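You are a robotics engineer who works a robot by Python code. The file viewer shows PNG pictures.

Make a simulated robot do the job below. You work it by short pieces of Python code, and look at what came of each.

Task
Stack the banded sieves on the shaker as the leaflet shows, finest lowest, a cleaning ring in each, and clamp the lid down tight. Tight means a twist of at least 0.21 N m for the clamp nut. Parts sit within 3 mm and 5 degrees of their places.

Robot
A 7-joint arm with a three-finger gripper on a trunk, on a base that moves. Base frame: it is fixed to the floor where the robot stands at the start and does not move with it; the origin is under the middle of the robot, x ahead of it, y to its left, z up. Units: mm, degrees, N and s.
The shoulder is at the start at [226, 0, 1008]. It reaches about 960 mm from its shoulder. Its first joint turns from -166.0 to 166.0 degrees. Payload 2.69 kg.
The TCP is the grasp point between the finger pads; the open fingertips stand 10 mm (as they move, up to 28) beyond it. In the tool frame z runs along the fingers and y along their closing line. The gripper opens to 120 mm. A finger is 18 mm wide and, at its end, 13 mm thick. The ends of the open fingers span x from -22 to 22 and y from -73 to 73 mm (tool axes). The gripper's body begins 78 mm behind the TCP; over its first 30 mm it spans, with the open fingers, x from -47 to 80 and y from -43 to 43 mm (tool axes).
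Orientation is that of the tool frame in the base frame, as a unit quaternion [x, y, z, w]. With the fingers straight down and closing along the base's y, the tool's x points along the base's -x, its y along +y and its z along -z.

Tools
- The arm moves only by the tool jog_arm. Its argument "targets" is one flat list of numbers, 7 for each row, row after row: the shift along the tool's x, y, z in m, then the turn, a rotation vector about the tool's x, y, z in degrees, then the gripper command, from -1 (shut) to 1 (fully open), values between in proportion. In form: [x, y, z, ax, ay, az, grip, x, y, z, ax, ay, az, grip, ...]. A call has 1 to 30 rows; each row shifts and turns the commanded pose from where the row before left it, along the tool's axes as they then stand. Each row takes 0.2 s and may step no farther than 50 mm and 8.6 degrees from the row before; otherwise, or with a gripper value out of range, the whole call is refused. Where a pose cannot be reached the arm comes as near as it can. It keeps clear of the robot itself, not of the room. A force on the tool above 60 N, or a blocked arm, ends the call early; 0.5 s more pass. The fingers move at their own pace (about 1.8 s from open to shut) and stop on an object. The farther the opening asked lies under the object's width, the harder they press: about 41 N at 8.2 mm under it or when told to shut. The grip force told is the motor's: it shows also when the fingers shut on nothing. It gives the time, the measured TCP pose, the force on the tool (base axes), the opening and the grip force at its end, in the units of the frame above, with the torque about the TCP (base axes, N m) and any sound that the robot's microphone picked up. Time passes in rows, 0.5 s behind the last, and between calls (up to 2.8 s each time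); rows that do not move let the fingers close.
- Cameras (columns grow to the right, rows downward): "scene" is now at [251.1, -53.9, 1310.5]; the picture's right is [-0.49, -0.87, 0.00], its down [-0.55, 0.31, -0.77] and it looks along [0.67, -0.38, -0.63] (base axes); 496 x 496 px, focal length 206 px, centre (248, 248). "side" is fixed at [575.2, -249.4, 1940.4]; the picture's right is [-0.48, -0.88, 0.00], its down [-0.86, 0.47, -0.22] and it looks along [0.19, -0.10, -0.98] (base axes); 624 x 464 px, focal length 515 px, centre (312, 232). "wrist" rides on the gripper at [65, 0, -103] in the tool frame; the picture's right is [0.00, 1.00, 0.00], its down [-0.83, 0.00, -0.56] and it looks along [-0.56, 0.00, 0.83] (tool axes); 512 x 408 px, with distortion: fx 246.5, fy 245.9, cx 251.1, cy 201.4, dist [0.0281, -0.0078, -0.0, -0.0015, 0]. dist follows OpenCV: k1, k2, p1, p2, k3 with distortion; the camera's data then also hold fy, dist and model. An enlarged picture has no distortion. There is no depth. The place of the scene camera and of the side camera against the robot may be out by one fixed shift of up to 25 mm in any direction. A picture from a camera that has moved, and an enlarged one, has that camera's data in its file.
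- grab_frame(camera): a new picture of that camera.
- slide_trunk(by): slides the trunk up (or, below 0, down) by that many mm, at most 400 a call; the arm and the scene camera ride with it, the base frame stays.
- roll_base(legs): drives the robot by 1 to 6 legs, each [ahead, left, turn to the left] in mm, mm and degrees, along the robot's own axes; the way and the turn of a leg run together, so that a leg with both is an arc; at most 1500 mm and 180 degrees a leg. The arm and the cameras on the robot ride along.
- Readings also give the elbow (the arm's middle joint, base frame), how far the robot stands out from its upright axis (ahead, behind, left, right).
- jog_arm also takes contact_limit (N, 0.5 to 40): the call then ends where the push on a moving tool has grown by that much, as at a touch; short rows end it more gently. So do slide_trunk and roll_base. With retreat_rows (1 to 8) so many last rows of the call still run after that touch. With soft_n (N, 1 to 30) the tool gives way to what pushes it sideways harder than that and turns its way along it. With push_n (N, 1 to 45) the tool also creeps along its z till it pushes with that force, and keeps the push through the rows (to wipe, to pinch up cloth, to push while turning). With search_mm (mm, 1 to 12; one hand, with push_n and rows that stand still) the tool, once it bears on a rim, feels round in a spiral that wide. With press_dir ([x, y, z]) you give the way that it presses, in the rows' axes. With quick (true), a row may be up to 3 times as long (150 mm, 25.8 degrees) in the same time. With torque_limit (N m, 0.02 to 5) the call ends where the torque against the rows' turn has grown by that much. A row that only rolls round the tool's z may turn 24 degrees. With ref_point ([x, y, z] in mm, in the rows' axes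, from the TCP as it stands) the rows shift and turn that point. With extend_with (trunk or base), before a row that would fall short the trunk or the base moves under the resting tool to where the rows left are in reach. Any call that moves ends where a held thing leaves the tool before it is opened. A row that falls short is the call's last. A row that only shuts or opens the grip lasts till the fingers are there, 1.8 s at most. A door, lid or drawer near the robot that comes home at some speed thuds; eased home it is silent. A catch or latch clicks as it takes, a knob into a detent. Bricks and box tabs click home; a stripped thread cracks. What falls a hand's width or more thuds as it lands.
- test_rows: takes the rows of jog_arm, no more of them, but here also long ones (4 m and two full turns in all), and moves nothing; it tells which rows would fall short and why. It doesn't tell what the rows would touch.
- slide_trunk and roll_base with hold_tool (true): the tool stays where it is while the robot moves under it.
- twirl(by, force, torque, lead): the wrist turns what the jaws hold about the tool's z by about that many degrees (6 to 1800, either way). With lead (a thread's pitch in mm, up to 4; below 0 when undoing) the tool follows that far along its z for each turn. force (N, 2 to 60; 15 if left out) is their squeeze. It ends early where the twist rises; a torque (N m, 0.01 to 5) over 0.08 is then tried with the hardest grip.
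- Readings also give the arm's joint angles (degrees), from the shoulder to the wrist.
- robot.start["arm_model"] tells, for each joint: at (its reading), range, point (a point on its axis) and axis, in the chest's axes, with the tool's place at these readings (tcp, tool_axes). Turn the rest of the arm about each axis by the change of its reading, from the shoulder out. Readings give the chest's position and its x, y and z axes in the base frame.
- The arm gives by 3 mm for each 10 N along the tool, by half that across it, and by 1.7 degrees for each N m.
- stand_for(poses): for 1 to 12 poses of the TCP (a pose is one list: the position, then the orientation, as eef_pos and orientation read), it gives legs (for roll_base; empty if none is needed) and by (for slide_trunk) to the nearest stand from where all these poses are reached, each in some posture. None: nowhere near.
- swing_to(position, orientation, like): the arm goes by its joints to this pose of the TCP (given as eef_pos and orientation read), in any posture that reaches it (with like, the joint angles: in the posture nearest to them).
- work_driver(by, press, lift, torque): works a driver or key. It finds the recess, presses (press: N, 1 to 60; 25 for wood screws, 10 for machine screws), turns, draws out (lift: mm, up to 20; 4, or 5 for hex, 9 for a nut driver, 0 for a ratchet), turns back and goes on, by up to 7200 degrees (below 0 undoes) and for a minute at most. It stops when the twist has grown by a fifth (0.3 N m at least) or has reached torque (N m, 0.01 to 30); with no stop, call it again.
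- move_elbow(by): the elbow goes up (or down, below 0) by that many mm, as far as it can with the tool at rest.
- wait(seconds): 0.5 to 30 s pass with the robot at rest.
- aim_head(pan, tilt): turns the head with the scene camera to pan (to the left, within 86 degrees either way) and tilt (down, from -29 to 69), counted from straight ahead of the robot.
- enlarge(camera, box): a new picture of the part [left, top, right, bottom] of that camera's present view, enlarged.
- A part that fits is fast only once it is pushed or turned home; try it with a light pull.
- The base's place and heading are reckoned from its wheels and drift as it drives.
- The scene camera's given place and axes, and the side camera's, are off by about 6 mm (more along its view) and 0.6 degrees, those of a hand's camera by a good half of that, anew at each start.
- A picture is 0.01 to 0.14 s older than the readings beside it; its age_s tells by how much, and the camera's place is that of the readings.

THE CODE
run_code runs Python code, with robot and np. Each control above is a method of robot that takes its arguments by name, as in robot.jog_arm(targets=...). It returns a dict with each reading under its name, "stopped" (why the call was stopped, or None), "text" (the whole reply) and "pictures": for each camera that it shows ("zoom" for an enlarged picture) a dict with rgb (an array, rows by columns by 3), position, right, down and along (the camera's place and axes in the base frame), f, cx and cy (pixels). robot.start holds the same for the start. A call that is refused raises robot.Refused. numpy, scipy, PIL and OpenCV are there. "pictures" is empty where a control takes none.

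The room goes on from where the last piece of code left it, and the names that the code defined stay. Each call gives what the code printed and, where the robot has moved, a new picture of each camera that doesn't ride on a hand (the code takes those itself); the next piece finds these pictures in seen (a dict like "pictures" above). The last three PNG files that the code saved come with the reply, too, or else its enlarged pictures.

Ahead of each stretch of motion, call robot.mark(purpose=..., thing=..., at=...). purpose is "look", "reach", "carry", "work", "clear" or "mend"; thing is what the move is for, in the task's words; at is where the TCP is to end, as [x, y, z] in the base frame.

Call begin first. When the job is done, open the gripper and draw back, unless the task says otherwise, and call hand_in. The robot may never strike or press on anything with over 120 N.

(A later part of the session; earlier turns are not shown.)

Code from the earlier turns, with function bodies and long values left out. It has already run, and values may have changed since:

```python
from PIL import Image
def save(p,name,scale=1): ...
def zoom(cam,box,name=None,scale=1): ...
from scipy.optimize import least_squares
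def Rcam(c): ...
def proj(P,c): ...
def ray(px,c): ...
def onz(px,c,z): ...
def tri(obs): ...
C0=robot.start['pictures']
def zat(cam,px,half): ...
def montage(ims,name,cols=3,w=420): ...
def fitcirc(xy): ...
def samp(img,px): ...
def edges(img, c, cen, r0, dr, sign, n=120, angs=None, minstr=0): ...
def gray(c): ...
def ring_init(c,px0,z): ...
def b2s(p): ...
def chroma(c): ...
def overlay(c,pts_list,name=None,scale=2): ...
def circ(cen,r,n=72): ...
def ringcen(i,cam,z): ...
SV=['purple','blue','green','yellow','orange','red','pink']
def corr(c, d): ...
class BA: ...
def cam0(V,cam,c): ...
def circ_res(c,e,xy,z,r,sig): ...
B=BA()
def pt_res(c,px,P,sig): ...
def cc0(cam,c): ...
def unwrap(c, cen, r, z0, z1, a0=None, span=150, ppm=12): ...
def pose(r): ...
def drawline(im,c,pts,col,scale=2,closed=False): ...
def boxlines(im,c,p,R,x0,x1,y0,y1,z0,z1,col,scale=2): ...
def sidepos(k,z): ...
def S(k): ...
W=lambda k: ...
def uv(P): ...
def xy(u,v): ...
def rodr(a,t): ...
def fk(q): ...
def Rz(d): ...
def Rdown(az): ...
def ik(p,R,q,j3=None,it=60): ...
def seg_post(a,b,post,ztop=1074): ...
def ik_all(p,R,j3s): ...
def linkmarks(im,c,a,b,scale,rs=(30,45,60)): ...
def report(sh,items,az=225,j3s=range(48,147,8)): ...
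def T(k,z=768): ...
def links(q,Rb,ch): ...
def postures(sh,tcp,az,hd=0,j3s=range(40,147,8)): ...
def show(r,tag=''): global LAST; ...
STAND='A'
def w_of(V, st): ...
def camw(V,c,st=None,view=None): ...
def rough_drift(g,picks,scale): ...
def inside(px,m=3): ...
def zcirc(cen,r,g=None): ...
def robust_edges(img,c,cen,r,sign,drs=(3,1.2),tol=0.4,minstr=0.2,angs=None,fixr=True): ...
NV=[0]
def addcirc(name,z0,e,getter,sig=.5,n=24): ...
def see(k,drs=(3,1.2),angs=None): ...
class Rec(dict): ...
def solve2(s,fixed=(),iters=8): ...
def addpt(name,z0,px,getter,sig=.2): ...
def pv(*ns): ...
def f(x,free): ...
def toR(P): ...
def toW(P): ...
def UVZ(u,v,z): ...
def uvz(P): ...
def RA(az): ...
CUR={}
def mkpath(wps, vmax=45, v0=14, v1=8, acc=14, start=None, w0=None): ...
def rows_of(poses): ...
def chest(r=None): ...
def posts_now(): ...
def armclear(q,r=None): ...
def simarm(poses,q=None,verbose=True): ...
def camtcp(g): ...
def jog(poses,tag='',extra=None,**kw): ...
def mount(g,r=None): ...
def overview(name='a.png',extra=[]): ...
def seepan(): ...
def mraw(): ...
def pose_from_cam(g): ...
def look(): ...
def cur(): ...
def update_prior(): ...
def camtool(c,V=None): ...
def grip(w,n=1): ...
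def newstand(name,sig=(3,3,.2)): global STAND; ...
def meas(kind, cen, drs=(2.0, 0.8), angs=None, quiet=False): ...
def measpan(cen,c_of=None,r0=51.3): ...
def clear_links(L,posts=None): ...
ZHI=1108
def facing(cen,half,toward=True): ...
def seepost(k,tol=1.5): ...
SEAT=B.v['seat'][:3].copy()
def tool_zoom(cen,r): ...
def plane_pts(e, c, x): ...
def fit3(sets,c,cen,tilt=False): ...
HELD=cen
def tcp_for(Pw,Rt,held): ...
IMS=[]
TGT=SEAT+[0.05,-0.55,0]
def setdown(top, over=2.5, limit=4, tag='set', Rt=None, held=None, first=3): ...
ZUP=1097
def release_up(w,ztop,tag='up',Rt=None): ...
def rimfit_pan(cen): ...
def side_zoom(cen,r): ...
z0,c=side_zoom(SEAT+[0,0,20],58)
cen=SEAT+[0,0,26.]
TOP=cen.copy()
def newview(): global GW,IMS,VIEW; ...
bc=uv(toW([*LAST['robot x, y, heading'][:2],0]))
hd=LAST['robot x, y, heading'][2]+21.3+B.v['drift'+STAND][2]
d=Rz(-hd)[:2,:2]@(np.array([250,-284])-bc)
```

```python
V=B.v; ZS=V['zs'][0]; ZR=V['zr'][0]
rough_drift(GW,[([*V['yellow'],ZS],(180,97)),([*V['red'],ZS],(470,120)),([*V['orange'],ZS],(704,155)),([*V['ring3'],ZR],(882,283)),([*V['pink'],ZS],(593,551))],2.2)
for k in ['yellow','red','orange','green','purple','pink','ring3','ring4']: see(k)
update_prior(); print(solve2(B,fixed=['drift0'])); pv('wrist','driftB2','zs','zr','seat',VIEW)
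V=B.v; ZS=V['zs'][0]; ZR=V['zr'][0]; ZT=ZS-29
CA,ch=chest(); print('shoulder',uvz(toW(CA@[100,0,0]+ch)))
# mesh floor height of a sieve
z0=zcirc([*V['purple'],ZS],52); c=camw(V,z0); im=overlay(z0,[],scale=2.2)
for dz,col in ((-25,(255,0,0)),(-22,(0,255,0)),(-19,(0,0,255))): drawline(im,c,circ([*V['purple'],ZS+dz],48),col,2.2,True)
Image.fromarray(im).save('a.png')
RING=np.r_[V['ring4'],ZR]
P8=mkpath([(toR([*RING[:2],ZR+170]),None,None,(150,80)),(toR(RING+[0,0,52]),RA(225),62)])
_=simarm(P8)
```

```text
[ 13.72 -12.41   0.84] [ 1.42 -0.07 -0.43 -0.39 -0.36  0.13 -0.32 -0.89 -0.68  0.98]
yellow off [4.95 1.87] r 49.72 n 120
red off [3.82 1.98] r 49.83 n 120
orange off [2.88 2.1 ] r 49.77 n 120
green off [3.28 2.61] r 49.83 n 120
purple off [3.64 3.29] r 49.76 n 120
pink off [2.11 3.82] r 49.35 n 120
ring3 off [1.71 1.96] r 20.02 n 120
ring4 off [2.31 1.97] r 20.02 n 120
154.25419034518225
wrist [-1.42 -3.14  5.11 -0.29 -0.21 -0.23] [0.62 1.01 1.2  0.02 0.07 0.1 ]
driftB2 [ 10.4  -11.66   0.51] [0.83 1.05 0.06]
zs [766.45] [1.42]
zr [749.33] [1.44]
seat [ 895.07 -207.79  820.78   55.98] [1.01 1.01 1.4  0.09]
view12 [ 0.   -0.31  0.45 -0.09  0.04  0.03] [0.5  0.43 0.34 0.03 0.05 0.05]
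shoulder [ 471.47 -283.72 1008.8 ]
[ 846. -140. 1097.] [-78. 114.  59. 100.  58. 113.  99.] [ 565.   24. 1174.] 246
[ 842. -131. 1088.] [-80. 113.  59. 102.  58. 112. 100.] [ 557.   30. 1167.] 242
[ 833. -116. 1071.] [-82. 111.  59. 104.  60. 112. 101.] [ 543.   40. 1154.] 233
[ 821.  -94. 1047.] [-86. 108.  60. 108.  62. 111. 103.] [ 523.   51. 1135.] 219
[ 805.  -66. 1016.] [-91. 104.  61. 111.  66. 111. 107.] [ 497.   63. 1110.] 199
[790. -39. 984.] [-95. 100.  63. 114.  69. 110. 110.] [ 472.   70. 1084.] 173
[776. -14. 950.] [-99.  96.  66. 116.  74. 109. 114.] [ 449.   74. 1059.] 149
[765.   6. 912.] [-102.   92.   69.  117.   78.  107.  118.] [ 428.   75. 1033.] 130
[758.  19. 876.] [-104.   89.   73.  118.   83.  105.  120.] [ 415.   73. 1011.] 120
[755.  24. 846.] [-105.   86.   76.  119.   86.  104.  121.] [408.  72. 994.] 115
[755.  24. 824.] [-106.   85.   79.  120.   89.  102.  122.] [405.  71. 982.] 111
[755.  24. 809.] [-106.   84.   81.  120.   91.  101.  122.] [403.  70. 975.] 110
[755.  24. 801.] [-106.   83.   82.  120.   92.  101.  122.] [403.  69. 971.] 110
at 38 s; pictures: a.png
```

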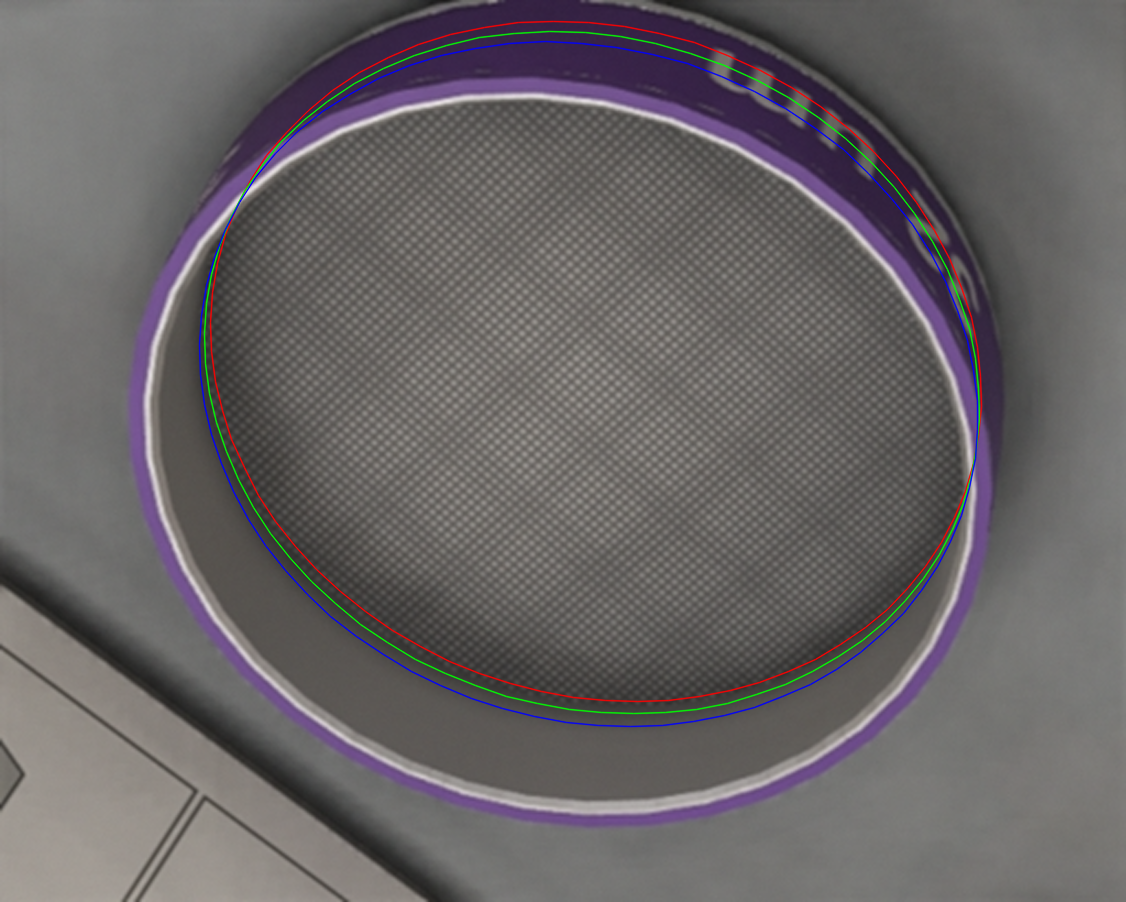

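```python
cs=cc0('side',C0['side']); print('shaker front',uv(onz([(199.6,276.3),(281.4,265.2)],cs,ZT)),'top corners',uv(onz([(189.5,271),(283.5,260),(183.5,197),(274,186)],cs,ZT+68)))
robot.mark(purpose='reach',thing='cleaning ring',at=toR(RING+[0,0,22]).round(1).tolist())
P8=mkpath([(toR([*RING[:2],ZR+170]),None,70,(150,80)),(toR(RING+[0,0,48]),RA(225),58)])
r=jog(P8,'overRing'); look(); print('cam-tcp err',cur()[0]-P8[-1][0]); R2,_,_=meas('ring',RING); overview()
def tipz():
    ct=camtool(GW); return ct
z1=zat('wrist',(256,170),120); save(z1,'b.png',2.2)
```

```text
shaker front [[820.56 226.61]
 [821.2   35.29]] top corners [[824.44 234.07]
 [821.33  26.76]
 [994.51 233.58]
 [993.22  27.54]]
overRing stop: None | t 41.1 tcp [ 702.  -246.2  797. ] uv [743.48  25.62] az 224.6 tilt [-0.09 -0.14] 
  F [0.3, 0.0, 0.3] T [0.03, 0.0, -0.01] w 57.9 gf 0.1 
  q [-107.3, 92.6, 88.0, 120.1, 86.6, 90.4, 122.1] elbow [386.  73.] 1026.6 chest [230.3, -390.4, 1010.0] base [117.4, -344.3, -21.5]
  err [-0.8 -0.5 -0.3] [-0.14  0.09  0.13] rows 12 armclear 111
  >> joints allow a turn about the tool's z of: [50.0, -290.0]
mount [  63.53   -0.97 -101.75] [  63.15   -0.65 -101.91] [-0.01 -0.04  0.01]
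cam-tcp err [-0.08 -1.64 -0.79]
ring off [-0.27 -1.94] r 20.01 dz 0.28 n 119
at 41 s; pictures: scene, side, a.png, b.png
```

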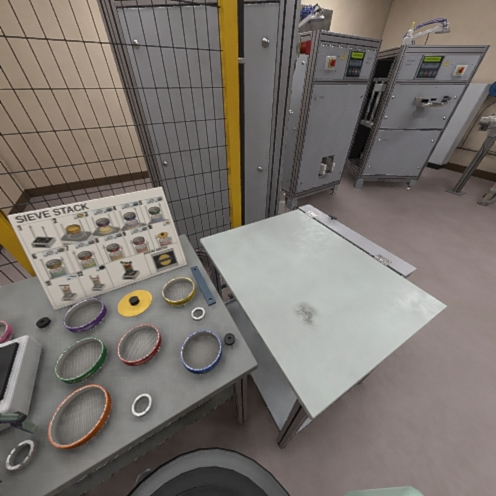

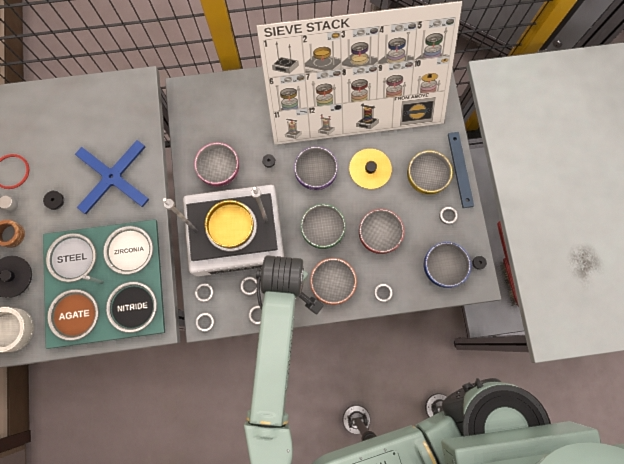

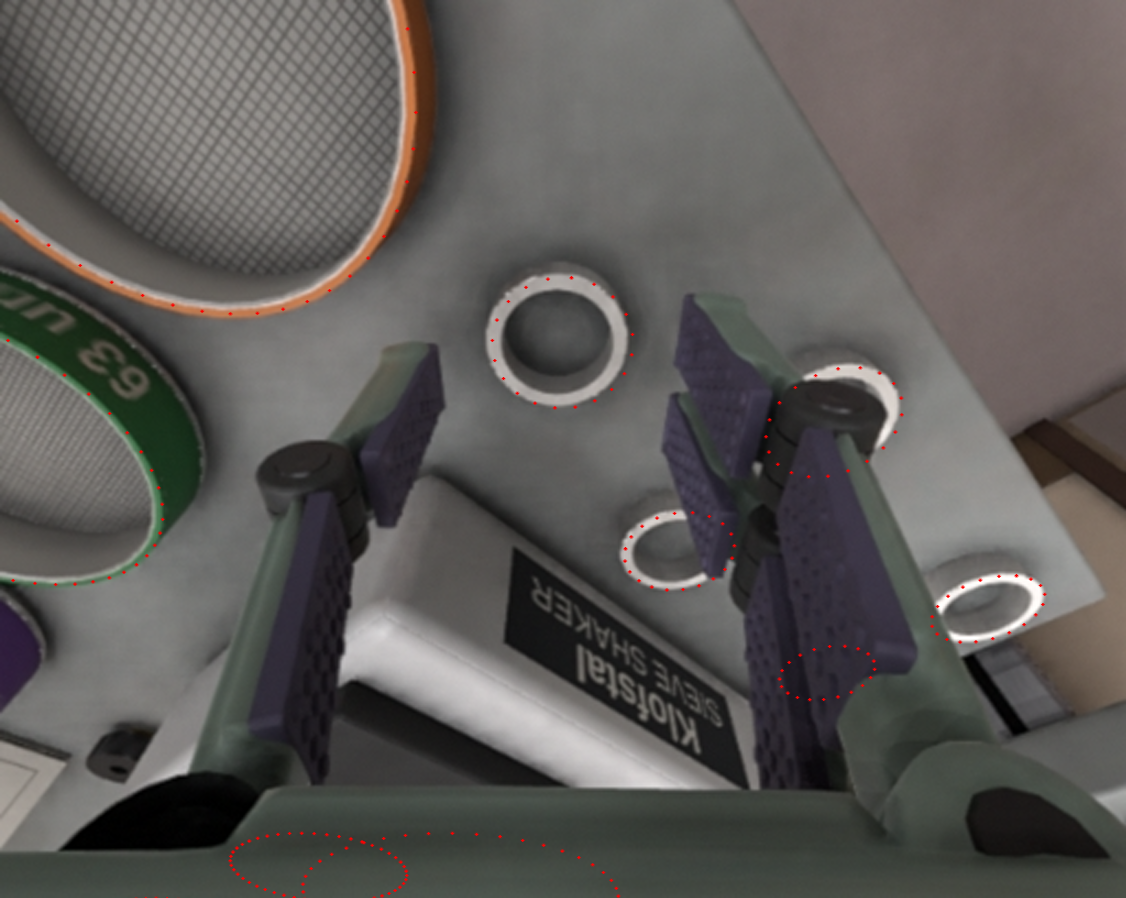

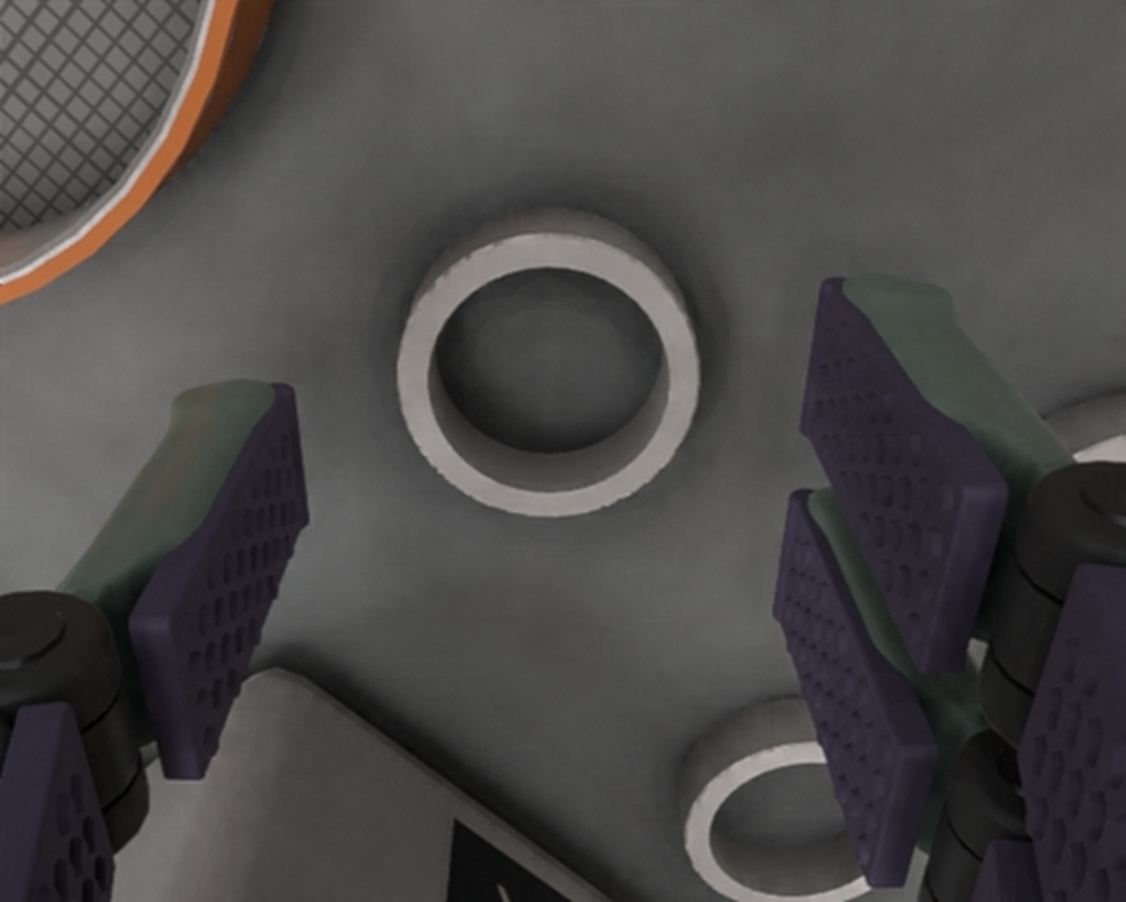

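```python
ct=camtool(z1)
for px,x in (((294,385),9),((309,523),-9),((822,279),22),((801,432),4),((790,492),-4),((772,616),-22)):
    d=ray(np.array(px)/2.2,ct)[0]; t=(x-ct['position'][0])/d[0]; print(ct['position']+t*d)
def grasp(goal,Rt,wopen,wshut,tag):
    P=mkpath([(goal,Rt,wopen)],vmax=14,v0=9,v1=5,acc=6)
    r=jog(P,tag,extra=grip(wopen)+grip(wshut)); look(); print('cam-tcp err',cur()[0]-goal); return r
def held_ring(cen0):
    z0,ct=tool_zoom(cen0,24); cen=np.array(cen0,float)
    for dr in (2.0,.8,.5):
        e1,_=edges(gray(z0),ct,cen,20,dr,-1,n=72); e2,_=edges(gray(z0),ct,cen,16,dr,1,n=72)
        cen,er=fit3([(e1,19.97),(e2,15.97)],ct,cen)
    x,_=fit3([(e1,19.97),(e2,15.97)],ct,cen,True); print('ring in hand',cen,round(er,3),'tilt',np.degrees(x[3:])); IMS.append(overlay(z0,[e1,e2],scale=1)); return cen
RZ=21.5   # TCP above the ring's top
r=grasp(toR(R2+[0,0,RZ]),RA(225),52,35,'grabRing')
HELD=held_ring([0,0,RZ]); montage(IMS+[GW['rgb']],'a.png',2,624)
```

```text
[  9.   -29.21  26.74]
[ -9.   -29.33  26.45]
[22.   28.84 26.02]
[ 4.   28.97 25.99]
[-4.   28.75 26.19]
[-22.    28.7   26.06]
grabRing stop: None | t 43.4 tcp [ 703.2 -246.5  771.8] uv [744.71  25.78] az 224.7 tilt [0.29 0.29] 
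  F [0.7, -0.2, 0.2] T [-0.03, 0.0, 0.0] w 38.2 gf 12.0 
  q [-107.4, 91.0, 91.2, 120.6, 90.1, 88.2, 121.8] elbow [384.  75.] 1017.1 chest [230.3, -390.4, 1010.0] base [117.4, -344.3, -21.5]
  err [0.7 1.2 1. ] [ 0.29 -0.29  0.24] rows 6 armclear 112
  >> mean force: [-0.18, 0.19, -0.05]
  >> joints allow a turn about the tool's z of: [50.0, -290.0]
mount [  63.02    0.41 -102.12] [  61.85   -0.3  -103.32] [-0.14 -0.   -0.13]
cam-tcp err [1.5  1.15 0.94]
ring in hand [ 0.35  0.53 21.08] 0.116 tilt [-0.07 -0.07]
at 43 s; pictures: scene, side, a.png
```

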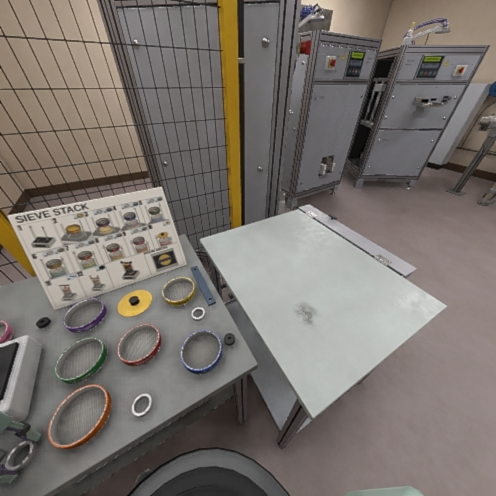

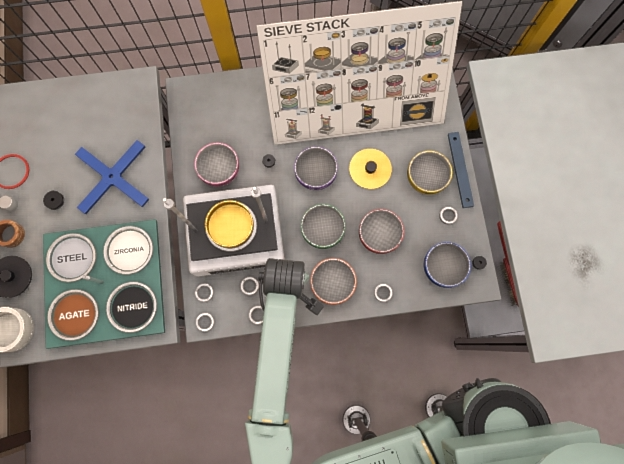

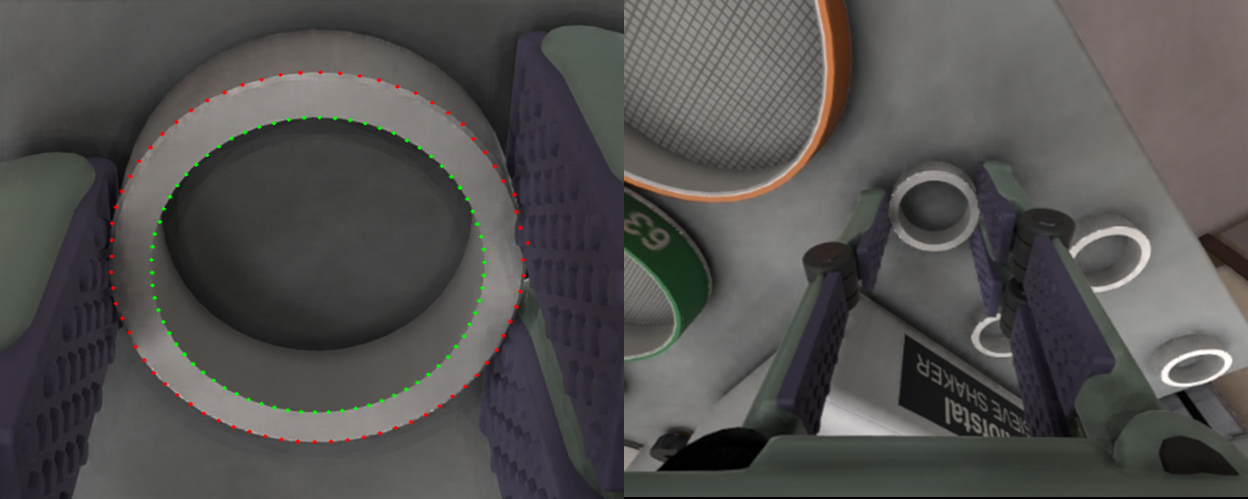

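```python
SVP=np.r_[V['purple'],ZS]
p,R=cur()
P9=mkpath([(p+[0,0,62],None,None,45),(toR(UVZ(830,-70,845)),None,None,60),(toR(SVP+[0,0,75]),None,None,(90,25)),(tcp_for(SVP+[0,0,20],RA(225),HELD),RA(225),None)],v0=10,v1=8)
o=simarm(P9)
```

```text
[757.  24. 772.] [-107.   91.   91.  120.   90.   88.  122.] [ 397.   68. 1016.] 110
[757.  24. 782.] [-107.   92.   90.  120.   89.   89.  122.] [ 397.   68. 1021.] 110
[757.  23. 801.] [-107.   93.   88.  120.   87.   90.  122.] [ 397.   68. 1031.] 110
[766.  12. 827.] [-105.   95.   85.  120.   83.   92.  120.] [ 408.   69. 1044.] 105
[790. -19. 839.] [-100.   96.   83.  120.   82.   92.  115.] [ 440.   72. 1053.] 98
[821. -50. 842.] [-94.  97.  83. 119.  81.  92. 109.] [ 481.   73. 1058.] 95
[861. -68. 844.] [-86.  98.  84. 114.  81.  92. 107.] [ 526.   68. 1061.] 88
[905. -72. 844.] [-80.  98.  86. 106.  82.  92. 108.] [ 568.   59. 1061.] 70
[950. -73. 843.] [-73.  98.  87.  97.  82.  92. 110.] [ 608.   45. 1059.] 53
[987. -74. 841.] [-67.  97.  88.  89.  83.  92. 113.] [ 641.   30. 1057.] 42
[1016.  -75.  836.] [-62.  97.  89.  82.  83.  92. 115.] [ 666.   15. 1054.] 34
[1035.  -75.  827.] [-59.  96.  90.  78.  84.  92. 117.] [ 683.    5. 1048.] 30
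[1040.  -75.  815.] [-58.  95.  90.  77.  85.  91. 117.] [ 687.    2. 1042.] 28
[1040.  -75.  808.] [-58.  95.  91.  77.  85.  90. 117.] [ 687.    2. 1038.] 28
at 43 s; pictures: none, as the robot has not moved
```

```python
robot.mark(purpose='carry',thing='cleaning ring',at=tcp_for(SVP+[0,0,-12],RA(225),HELD).round(1).tolist())
r=jog(P9,'ringToPurple'); look(); HELD=held_ring(HELD)
def sieve_fit(cen,drs=(3,1.0,.6),angs=None):
    cen=np.array(cen,float); z0=zcirc(cen,52); c=camw(B.v,z0); c0=cen.copy(); rs=B.v['rs'][0]
    for dr in drs:
        e,st=edges(chroma(z0),c,cen,rs,dr,1,angs=angs); e=e[st>0.35*np.percentile(st,70)]
        s=least_squares(lambda x:np.r_[np.linalg.norm(onz(e,c,x[2])[:,:2]-x[:2],axis=1)-rs,(x[2]-c0[2])*.3],cen,loss='cauchy',f_scale=.15); cen=s.x
    ok=np.abs(s.fun[:-1])<.35; print('sieve off',(cen-c0).round(2),'n',ok.sum(),'err',np.median(np.abs(s.fun)).round(3)); IMS.append(overlay(z0,[e[ok]],scale=1)); return cen
S2=sieve_fit(SVP); montage(IMS+[GW['rgb']],'a.png',2,624)
```

```text
ringToPurple stop: None | t 46.6 tcp [ 929.4 -443.8  806. ] uv [1027.12  -75.88] az 224.3 tilt [-0.65 -0.25] 
  F [0.5, -0.6, -0.4] T [-0.03, 0.01, 0.0] w 38.2 gf 11.3 
  q [-58.4, 94.7, 91.2, 76.8, 84.6, 90.2, 117.2] elbow [676.   8.] 1038.2 chest [230.3, -390.4, 1010.0] base [117.4, -344.3, -21.5]
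  err [-1.2  0.1 -1.5] [-0.25  0.65 -0.23] rows 13 armclear 29
  >> joints allow a turn about the tool's z of: [50.0, -290.0]
mount [  64.94   -0.57 -103.02] [  62.64    0.38 -103.3 ] [ 0.04 -0.05 -0.03]
ring in hand [ 0.49  0.5  20.95] 0.077 tilt [-0.05 -0.  ]
sieve off [-0.45  0.2   1.61] n 91 err 0.047
at 47 s; pictures: scene, side, a.png
```

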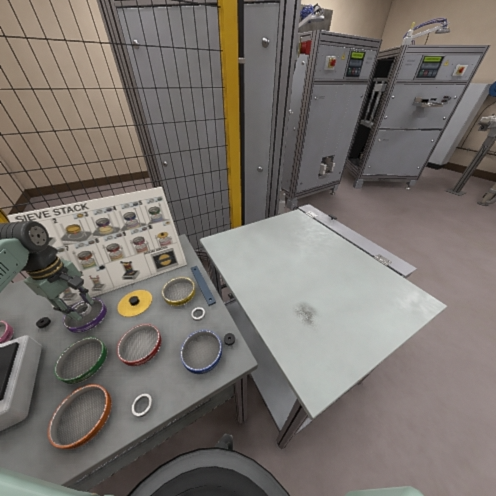

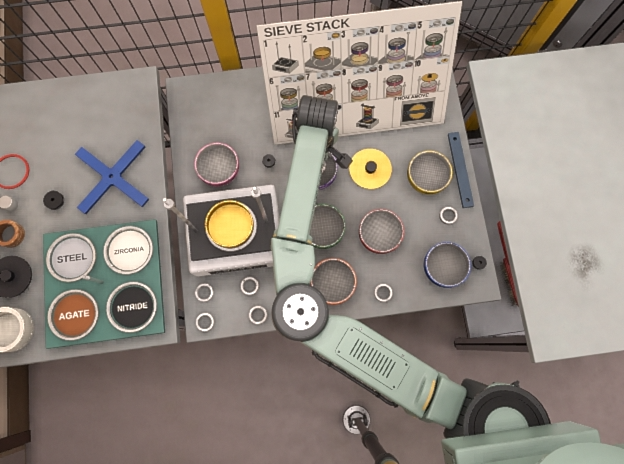

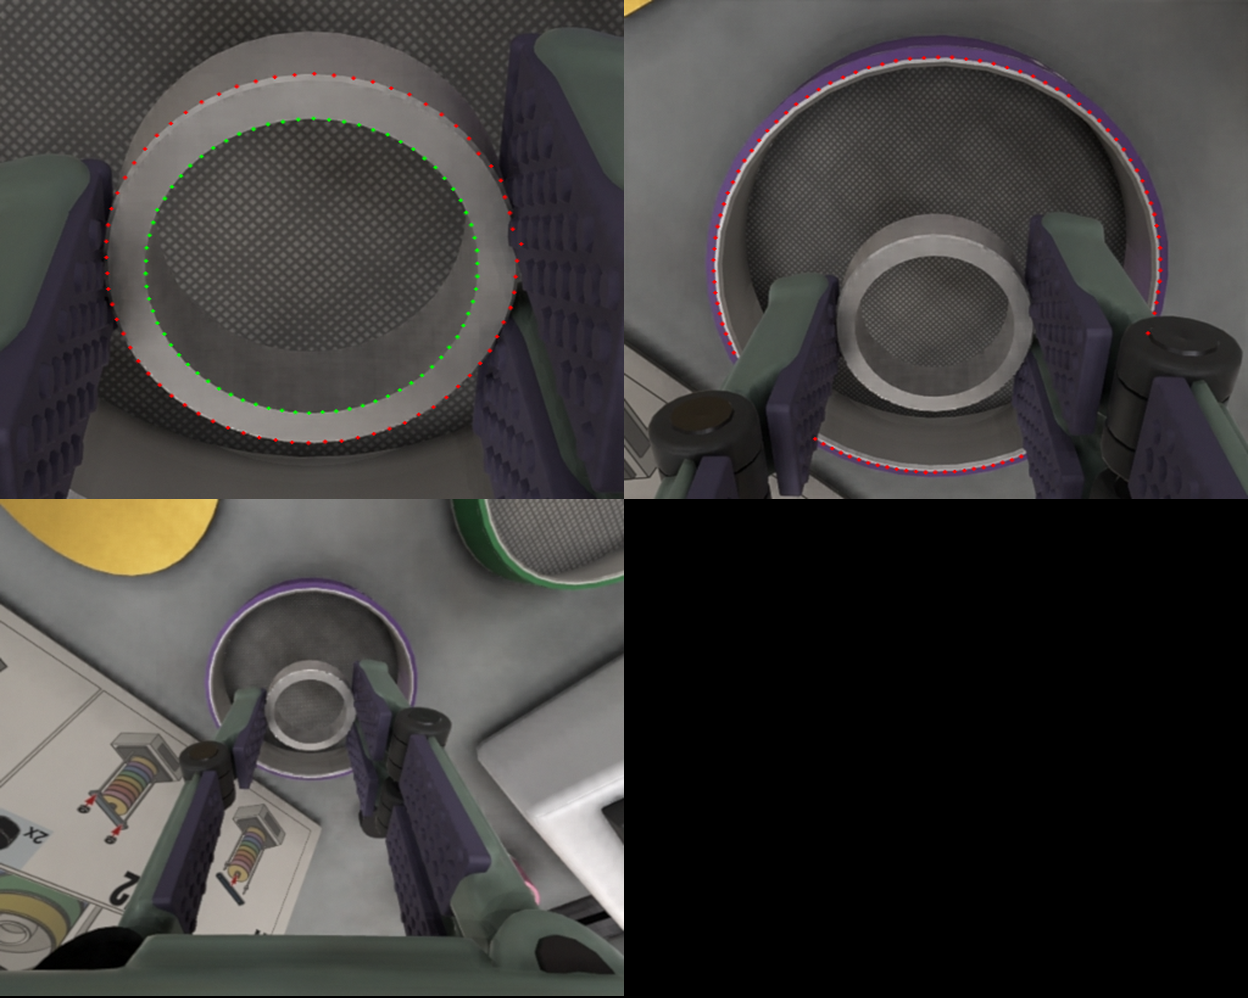

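```python
def setdown(top,over=2.5,limit=4,tag='set',Rt=None,held=None,slow=8,step=2.5):
    held=HELD if held is None else held; p,R=cur(); Rt=R if Rt is None else Rt
    g=tcp_for(top,Rt,held); w=CUR['w']
    zs=[p[2]-min(4,max(p[2]-g[2]-4,1))]
    while zs[-1]>g[2]-over+.01: zs.append(max(zs[-1]-(5 if zs[-1]-5>g[2]+slow else step),g[2]-over))
    poses=[(p,R,w)]+[(np.r_[g[:2],z],Rt,w) for z in zs]
    r=jog(poses,tag,contact_limit=limit); look(); p,R=cur(); print('held - target',(toW(p+R@held)-top).round(2)); return r
r=setdown(S2+[0,0,-12],over=3,limit=2.5,Rt=RA(225),tag='ringDown')
H2=held_ring(HELD); p,R=cur(); S3=sieve_fit(S2); print('ring - sieve',toW(p+R@H2)-S3); montage(IMS,'a.png',2,624)
```

```text
ringDown stop: stopped in row 10: the force on the tool changed by as much as was asked; the commanded pose now lies on the row's line, as far along as the tool got | t 49.1 tcp [ 931.6 -443.   775.9] uv [1028.88  -74.33] az 224.7 tilt [0.67 0.14] 
  F [0.1, 0.3, 0.3] T [0.05, 0.02, -0.01] w 38.2 gf 11.2 
  q [-59.0, 92.7, 93.1, 77.9, 87.1, 87.2, 116.2] elbow [675.   8.] 1025.8 chest [230.3, -390.4, 1010.0] base [117.4, -344.3, -21.5]
  err [1.3 0.6 1.9] [ 0.14 -0.67  0.24] rows 10 armclear 28
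  >> joints allow a turn about the tool's z of: [50.0, -290.0]
  >> stopped in row 10: the force on the tool changed by as much as was asked; the commanded pose now lies on the row's line, as far along as the tool got
mount [  63.83    1.56 -103.76] [  62.28    0.23 -103.18] [ 0.03 -0.22 -0.07]
held - target [0.69 1.57 0.11]
ring in hand [ 0.43  0.57 21.04] 0.084 tilt [-0.45 -0.11]
sieve off [ 0.62  0.69 -0.24] n 89 err 0.049
ring - sieve [  0.1    0.97 -11.74]
at 49 s; pictures: scene, side, a.png
```

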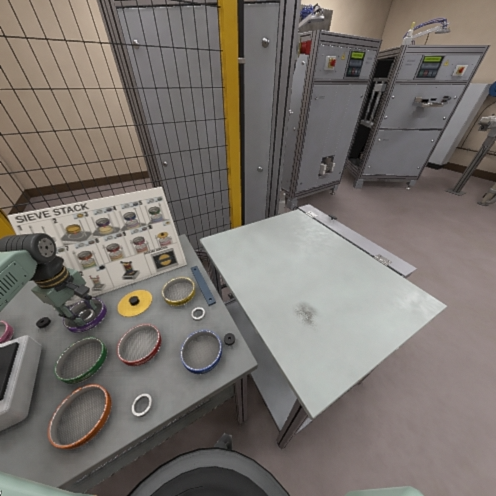

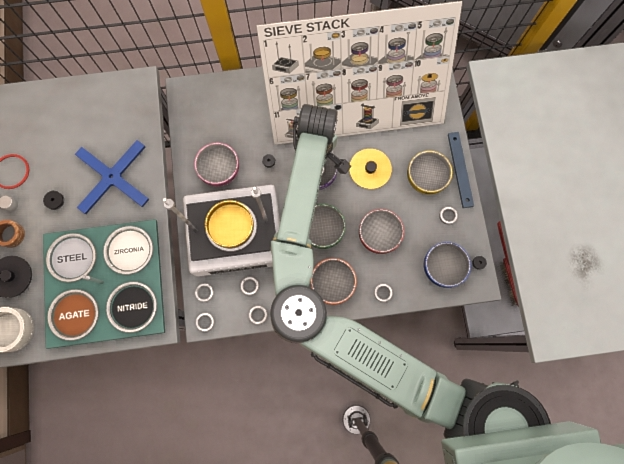

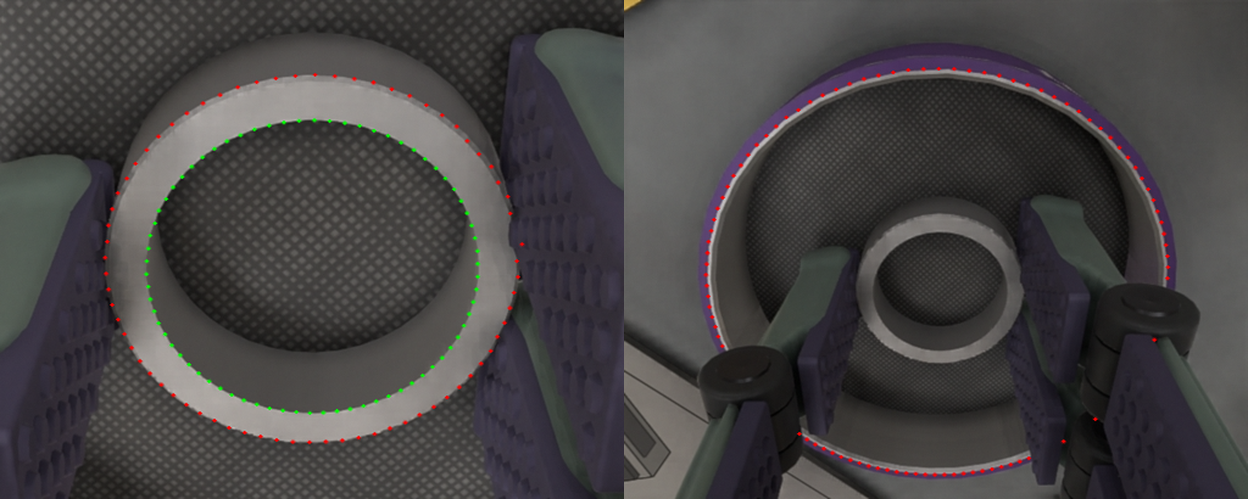

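```python
def ring_fit(cen):
    cen=np.array(cen,float); z0=zcirc(cen,23); c=camw(B.v,z0)
    for dr in (2.0,.8,.5):
        e1,_=edges(gray(z0),c,cen,20,dr,-1,n=72); e2,_=edges(gray(z0),c,cen,16,dr,1,n=72)
        cen,er=fit3([(e1,19.97),(e2,15.97)],c,cen)
    IMS.append(overlay(z0,[e1,e2],scale=1)); return cen
def ring_release(S,Rt,name):
    p,R=cur(); g=toR(S+[0,0,34]); 
    robot.mark(purpose='reach',thing=name+' sieve',at=toR(S-[0,0,2]).round(1).tolist())
    poses=[(p,R,47),(p+[0,0,10],R,47),(p+[0,0,21],Rt,47),(np.r_[g[:2],g[2]],Rt,60)]
    r=robot.jog_arm(targets=grip(47)+rows_of(poses)+grip(120)); CUR['w']=120; show(r,'release'); look()
    S=sieve_fit(S); Rg=ring_fit(S+[0,0,-12]); print('ring - sieve',(Rg-S).round(2)); return S
S4=ring_release(S3,RA(225),'purple')
p,R=cur(); print('sieve in tool',R.T@(toR(S4)-p)); montage(IMS,'a.png',2,624)
r=show(robot.wait(seconds=0.5),'wait'); look(); S5=sieve_fit(S4); p,R=cur(); print('sieve in tool',R.T@(toR(S5)-p))
```

```text
release stop: None | t 51.2 tcp [ 930.4 -443.1  801.3] uv [1027.8   -74.86] az 224.3 tilt [-0.02  0.11] 
  F [0.8, 0.0, 0.1] T [0.03, 0.01, 0.04] w 119.7 gf 0.1 
  q [-58.7, 94.5, 91.7, 77.2, 85.3, 89.4, 117.0] elbow [673.   9.] 1036.5 chest [230.3, -390.4, 1010.0] base [117.4, -344.3, -21.5]
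mount [  63.42   -0.39 -102.93] [  62.26   -1.06 -103.59] [-0.11 -0.03 -0.09]
sieve off [ 0.9  -1.44  0.61] n 120 err 0.05
ring - sieve [ -0.08   0.88 -11.49]
sieve in tool [ 0.11 -0.22 33.44]
wait stop: None | t 51.7 tcp [ 930.4 -443.1  801.2] uv [1027.8   -74.86] az 224.3 tilt [-0.02  0.11] 
  F [-0.5, -0.9, 0.8] T [0.02, 0.03, -0.02] w 119.7 gf 0.1 
  q [-58.7, 94.5, 91.7, 77.2, 85.3, 89.4, 117.0] elbow [673.   9.] 1036.5 chest [230.3, -390.4, 1010.0] base [117.4, -344.3, -21.5]
mount [  63.42   -0.39 -103.03] [  62.26   -1.06 -103.59] [-0.11 -0.03 -0.09]
sieve off [ 0.02  0.02 -0.04] n 120 err 0.049
sieve in tool [ 0.07 -0.26 33.44]
at 52 s; pictures: scene, side, a.png
```

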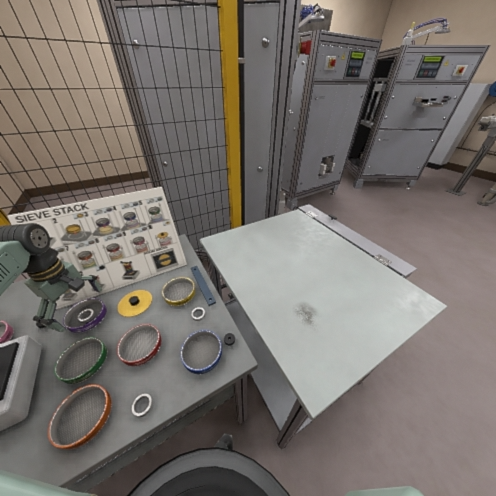

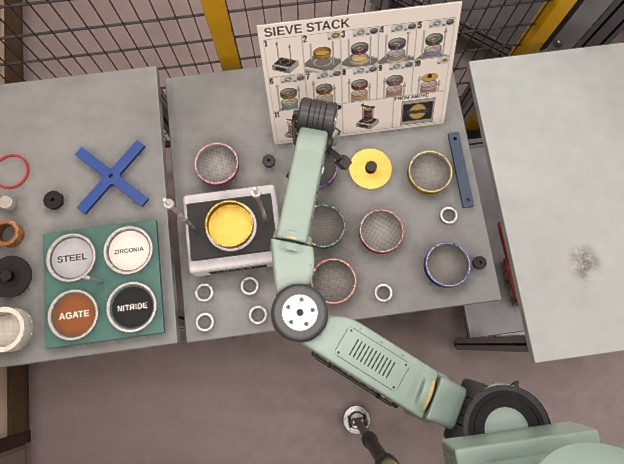

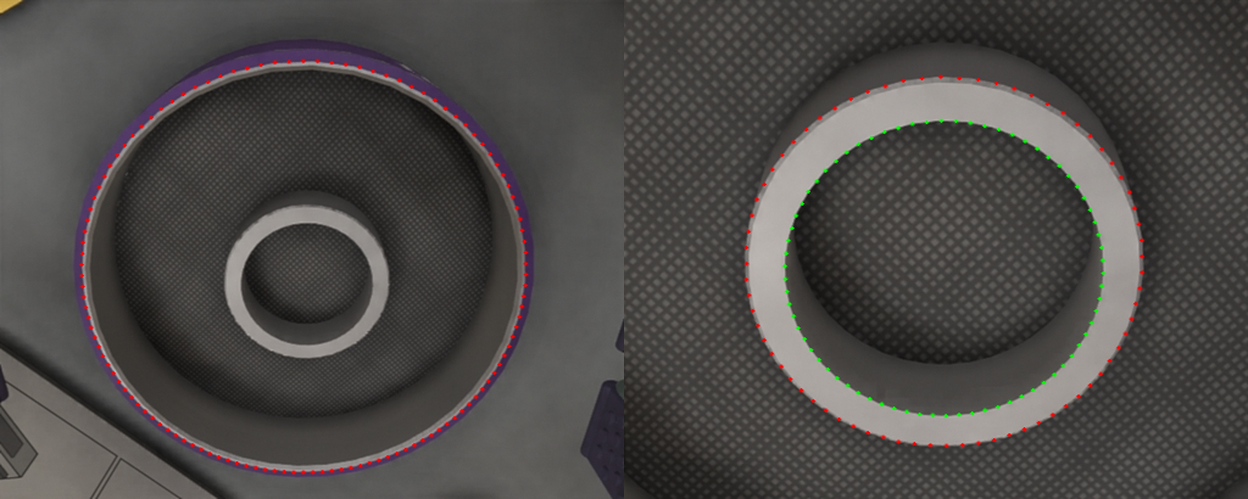

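```python
def held_sieve(cen0):
    z0,ct=tool_zoom(cen0,53); cen=np.array(cen0,float); rs=B.v['rs'][0]
    for dr in (2.5,1.0,.6):
        e,st=edges(chroma(z0),ct,cen,rs,dr,1); e=e[st>0.3*np.percentile(st,70)]
        cen,er=fit3([(e,rs)],ct,cen)
    x,_=fit3([(e,rs)],ct,cen,True); print('sieve in hand',cen,round(er,3),len(e),'tilt',np.degrees(x[3:])); IMS.append(overlay(z0,[e],scale=1)); return cen
r=grasp(toR(S5-[0,0,2.5]),RA(225),120,97.5,'grabPurple')
HELD=held_sieve([0,0,-2.5]); H2=held_ring(HELD+[0,0,11.5]); print(H2-HELD); montage(IMS,'a.png',2,624)
V=B.v; TOPW=TOP.copy()
def carry_path(goal,Rt,via=None):
    p,R=cur(); pw=uvz(toW(p)); top=np.r_[goal[:2],ZHI]; st=uv(SEAT)
    d=st-pw[:2]; L=np.linalg.norm(d); mid=UVZ(*(st-d/L*min(165,L*.75)),ZHI)
    return mkpath([(p+[0,0,60],None,None,35),(toR(mid),None,None,(130,40)),(top+[0,0,2],Rt,None,(16,24)),(goal,Rt,None)],v0=10,v1=6,vmax=42,acc=12)
goal=tcp_for(TOPW+[0,0,25+11],RA(225),HELD)
P10=carry_path(goal,RA(225)); o=simarm(P10); print(len(P10),robot.test_rows(targets=rows_of(P10))['text'])
```

```text
grabPurple stop: None | t 54.4 tcp [ 928.8 -443.2  765.3] uv [1026.35  -75.54] az 224.8 tilt [-0.43 -0.21] 
  F [0.0, -0.2, -0.3] T [-0.01, 0.02, 0.02] w 101.3 gf 15.8 
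  q [-58.5, 91.9, 93.7, 76.8, 86.9, 87.0, 116.8] elbow [679.   9.] 1022.1 chest [230.3, -390.4, 1010.0] base [117.4, -344.3, -21.5]
  err [-2.3  0.9 -0.6] [-0.2   0.43  0.35] rows 7 armclear 27
  >> mean force: [-0.19, 0.06, 0.1]
  >> joints allow a turn about the tool's z of: [50.0, -290.0]
mount [  63.     -0.23 -103.08] [  63.58   -0.28 -102.33] [-0.06 -0.2  -0.18]
cam-tcp err [-1.67  0.36 -0.12]
sieve in hand [ 0.07  0.04 -1.96] 0.104 120 tilt [ 0.64 -0.  ]
ring in hand [-0.16  0.78  9.5 ] 0.077 tilt [0.41 0.04]
[-0.23  0.74 11.46]
[1039.  -76.  766.] [-58.  92.  94.  77.  87.  87. 117.] [ 688.    3. 1019.] 27
[1039.  -76.  776.] [-58.  93.  93.  77.  86.  88. 117.] [ 688.    3. 1024.] 27
[1039.  -76.  794.] [-58.  94.  92.  77.  85.  89. 117.] [ 687.    3. 1033.] 27
[1038.  -74.  822.] [-59.  96.  90.  76.  84.  91. 117.] [ 686.    2. 1047.] 28
[1034.  -68.  859.] [-59.  99.  88.  76.  82.  94. 118.] [ 682.    3. 1066.] 32
[1028.  -58.  899.] [-60. 102.  86.  74.  79.  97. 120.] [ 676.    2. 1085.] 42
[1022.  -49.  939.] [-60. 105.  84.  72.  77. 100. 122.] [ 672.   -0. 1104.] 62
[1016.  -39.  979.] [-60. 108.  82.  69.  76. 104. 124.] [ 669.   -5. 1123.] 88
[1010.  -29. 1019.] [-60. 111.  81.  64.  74. 107. 127.] [ 667.  -12. 1142.] 115
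[1002.  -16. 1058.] [-59. 114.  80.  59.  74. 110. 130.] [ 666.  -21. 1160.] 141
[ 990.    3. 1094.] [-59. 116.  79.  53.  74. 114. 135.] [ 664.  -29. 1176.] 166
[ 970.   34. 1109.] [-61. 118.  81.  50.  72. 114. 140.] [ 651.  -27. 1186.] 182
[ 948.   70. 1109.] [-65. 119.  82.  49.  72. 114. 144.] [ 634.  -17. 1187.] 190
[ 926.  105. 1110.] [-68. 119.  83.  47.  72. 114. 150.] [ 621.   -9. 1188.] 200
[ 910.  132. 1093.] [-71. 117.  83.  49.  73. 113. 152.] [ 606.    4. 1180.] 198
[ 909.  132. 1051.] [-75. 114.  83.  57.  73. 109. 148.] [ 589.   21. 1162.] 172
[ 909.  132. 1009.] [-77. 111.  84.  63.  73. 105. 146.] [ 576.   33. 1143.] 142
[909. 132. 971.] [-79. 108.  85.  68.  75. 101. 144.] [ 568.   43. 1126.] 113
[909. 132. 940.] [-80. 106.  86.  71.  76.  99. 143.] [ 563.   49. 1112.] 89
[909. 132. 915.] [-81. 104.  87.  73.  77.  97. 142.] [ 560.   53. 1100.] 71
[909. 132. 897.] [-81. 103.  88.  74.  78.  95. 142.] [ 558.   56. 1092.] 59
[909. 132. 887.] [-81. 102.  89.  74.  79.  95. 142.] [ 557.   57. 1087.] 53
[909. 132. 881.] [-81. 102.  89.  75.  79.  94. 141.] [ 557.   58. 1084.] 50
23 every row is in reach
at 54 s; pictures: scene, side, a.png
```

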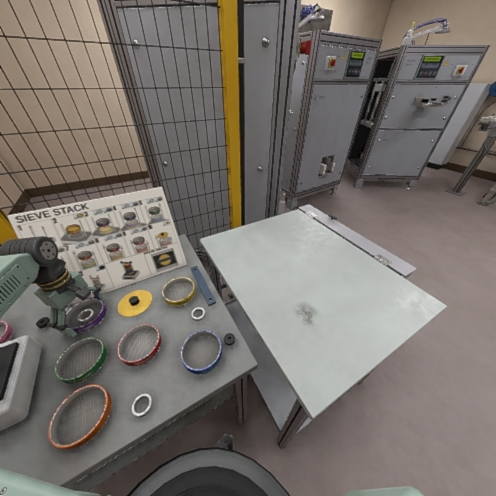

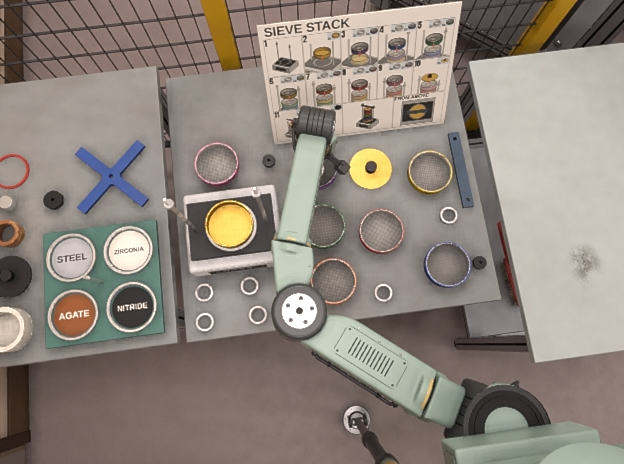

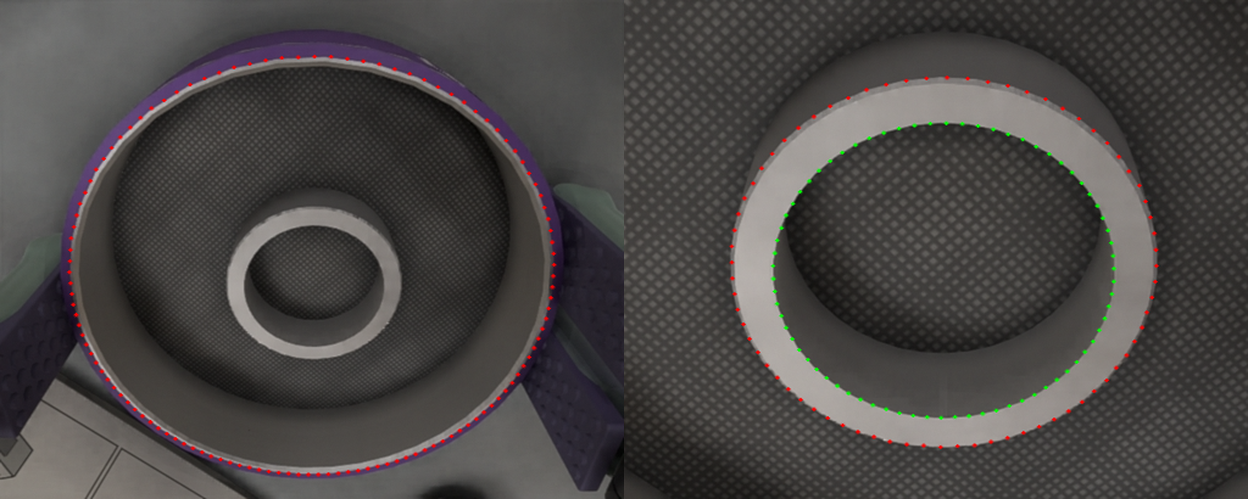

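```python
def tipext(w): return np.interp(w,[0,20,40,58,80,98,110,120],[26,27.5,27.5,26.2,22.7,18.2,14.2,10])
def boxpts(x0,x1,y0,y1,z0,z1,s=6):
    g=np.meshgrid(*[np.linspace(a,b,max(2,int(abs(b-a)/s)+1)) for a,b in ((x0,x1),(y0,y1),(z0,z1))],indexing='ij'); return np.stack([a.ravel() for a in g],1)
def handpts(w,load=None):
    h=w/2; t=tipext(w); P=[]
    for x0,x1,s in ((-22,22,1),(-10,10,-1)):
        P+=[boxpts(x0,x1,s*h,s*(h+14),t-35,t),boxpts(x0-1,x1+1,s*(h+2),s*(h+21),t-55,t-35),boxpts(x0,x1,s*15,s*max(h+12,36),-78,t-55,10)]
    P+=[boxpts(-24,24,-43,43,-138,-78,10),boxpts(24,82,-15,15,-135,-88),boxpts(-47,-24,-15,15,-135,-88)]
    for z in range(-140,-280,-15): P.append(circ([0,0,z],36 if z>-175 else 52,24))
    if load=='sieve':
        for z in (-2,8,18,27): P.append(circ([0,0,z],51.5,36))
    if load=='ring':
        for z in (21,33): P.append(circ([0,0,z],20,18))
    if load is not None and not isinstance(load,str): P.append(load)
    return np.vstack(P)
STACKTOP=[TOP[2]]; ONTABLE={k:51.5 for k in SV}
def envdist(P,skip=()):
    P=np.c_[uv(P),P[:,2]]; D={}
    def cyl(u,v,r,zt): return np.hypot(np.maximum(np.hypot(P[:,0]-u,P[:,1]-v)-r,0),np.maximum(P[:,2]-zt,0)).min()
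    D['post']=min(cyl(u,v,rr,zt) if rr<9 else np.hypot(np.maximum(np.hypot(P[:,0]-u,P[:,1]-v)-9,0),np.maximum(np.abs(P[:,2]-(zt-7))-7,0)).min() for u,v,zt,rr in posts_now())
    D['shaker']=np.linalg.norm(np.maximum(np.maximum([820,26,700]-P,P-[996,236,818]),0),axis=1).min()
    D['stack']=cyl(*uv(SEAT),51.5,STACKTOP[0])
    a=np.array([1119.,737]);b=np.array([1300.,955]); t=np.clip((P[:,[0,2]]-a)@(b-a)/((b-a)@(b-a)),0,1)
    D['leaflet']=np.hypot(np.linalg.norm(P[:,[0,2]]-(a+t[:,None]*(b-a)),axis=1),np.maximum(np.maximum(P[:,1]-18,-425-P[:,1]),0)).min()
    D['lefttable']=np.linalg.norm(np.maximum(np.maximum([674,280,700]-P,P-[1350,1000,800]),0),axis=1).min()
    for k in ONTABLE: D[k]=cyl(*uv(B.v[k]),51.5,ZS)
    return {k:v for k,v in D.items() if k not in skip}
def checkpath(poses,load=None,skip=(),tail=0):
    ps=np.array([p for p,_,_ in poses]); best={}
    sm=ps.copy(); sm[1:-1]=(ps[:-2]+ps[1:-1]+ps[2:])/3
    for arr in (ps,sm):
        for i in range(len(poses)-1-tail):
            for t in (0,.5,1):
                p=arr[i]*(1-t)+arr[i+1]*t; R=poses[i+(t>.6)][1]; w=max(poses[i][2],poses[i+1][2]) if load is None else (101 if isinstance(load,str) and load=='sieve' else poses[i][2]+4)
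                Rw,tw=w_of(B.v,STAND)
                for k,v in envdist((handpts(w,load)@R.T+p)@Rw.T+tw,skip).items():
                    if k not in best or v<best[k][0]: best[k]=(round(v),i)
    arm=min(x[2] for x in simarm(poses,verbose=False))
    print('clear',{k:v for k,v in best.items() if v[0]<40},'arm',round(arm),'rows',len(poses)-1); return best,arm
def carry_path(goal,Rt,keep=122):
    p,R=cur(); pw=uvz(toW(p)); top=np.r_[goal[:2],ZHI]; st=uv(SEAT); pr=uv(B.v['pR'])
    ts=np.linspace(0,1,100); L=pw[:2]+(st-pw[:2])*ts[:,None]; k=np.nonzero((np.linalg.norm(L-pr,axis=1)<keep)|(np.linalg.norm(L-st,axis=1)<150))[0][0]
    mid=UVZ(*L[max(k-1,0)],ZHI)
    return mkpath([(p+[0,0,60],None,None,35),(toR(mid),None,None,(110,40)),(top+[0,0,2],Rt,None,(16,24)),(goal,Rt,None)],v0=10,v1=6,vmax=42,acc=12)
del ONTABLE['purple']
P10=carry_path(goal,RA(225)); _=checkpath(P10,'sieve')
```

```text
clear {'post': (5, 13), 'shaker': (36, 21), 'stack': (7, 21), 'leaflet': (29, 0), 'green': (35, 1)} arm 27 rows 22
at 54 s; pictures: none, as the robot has not moved
```

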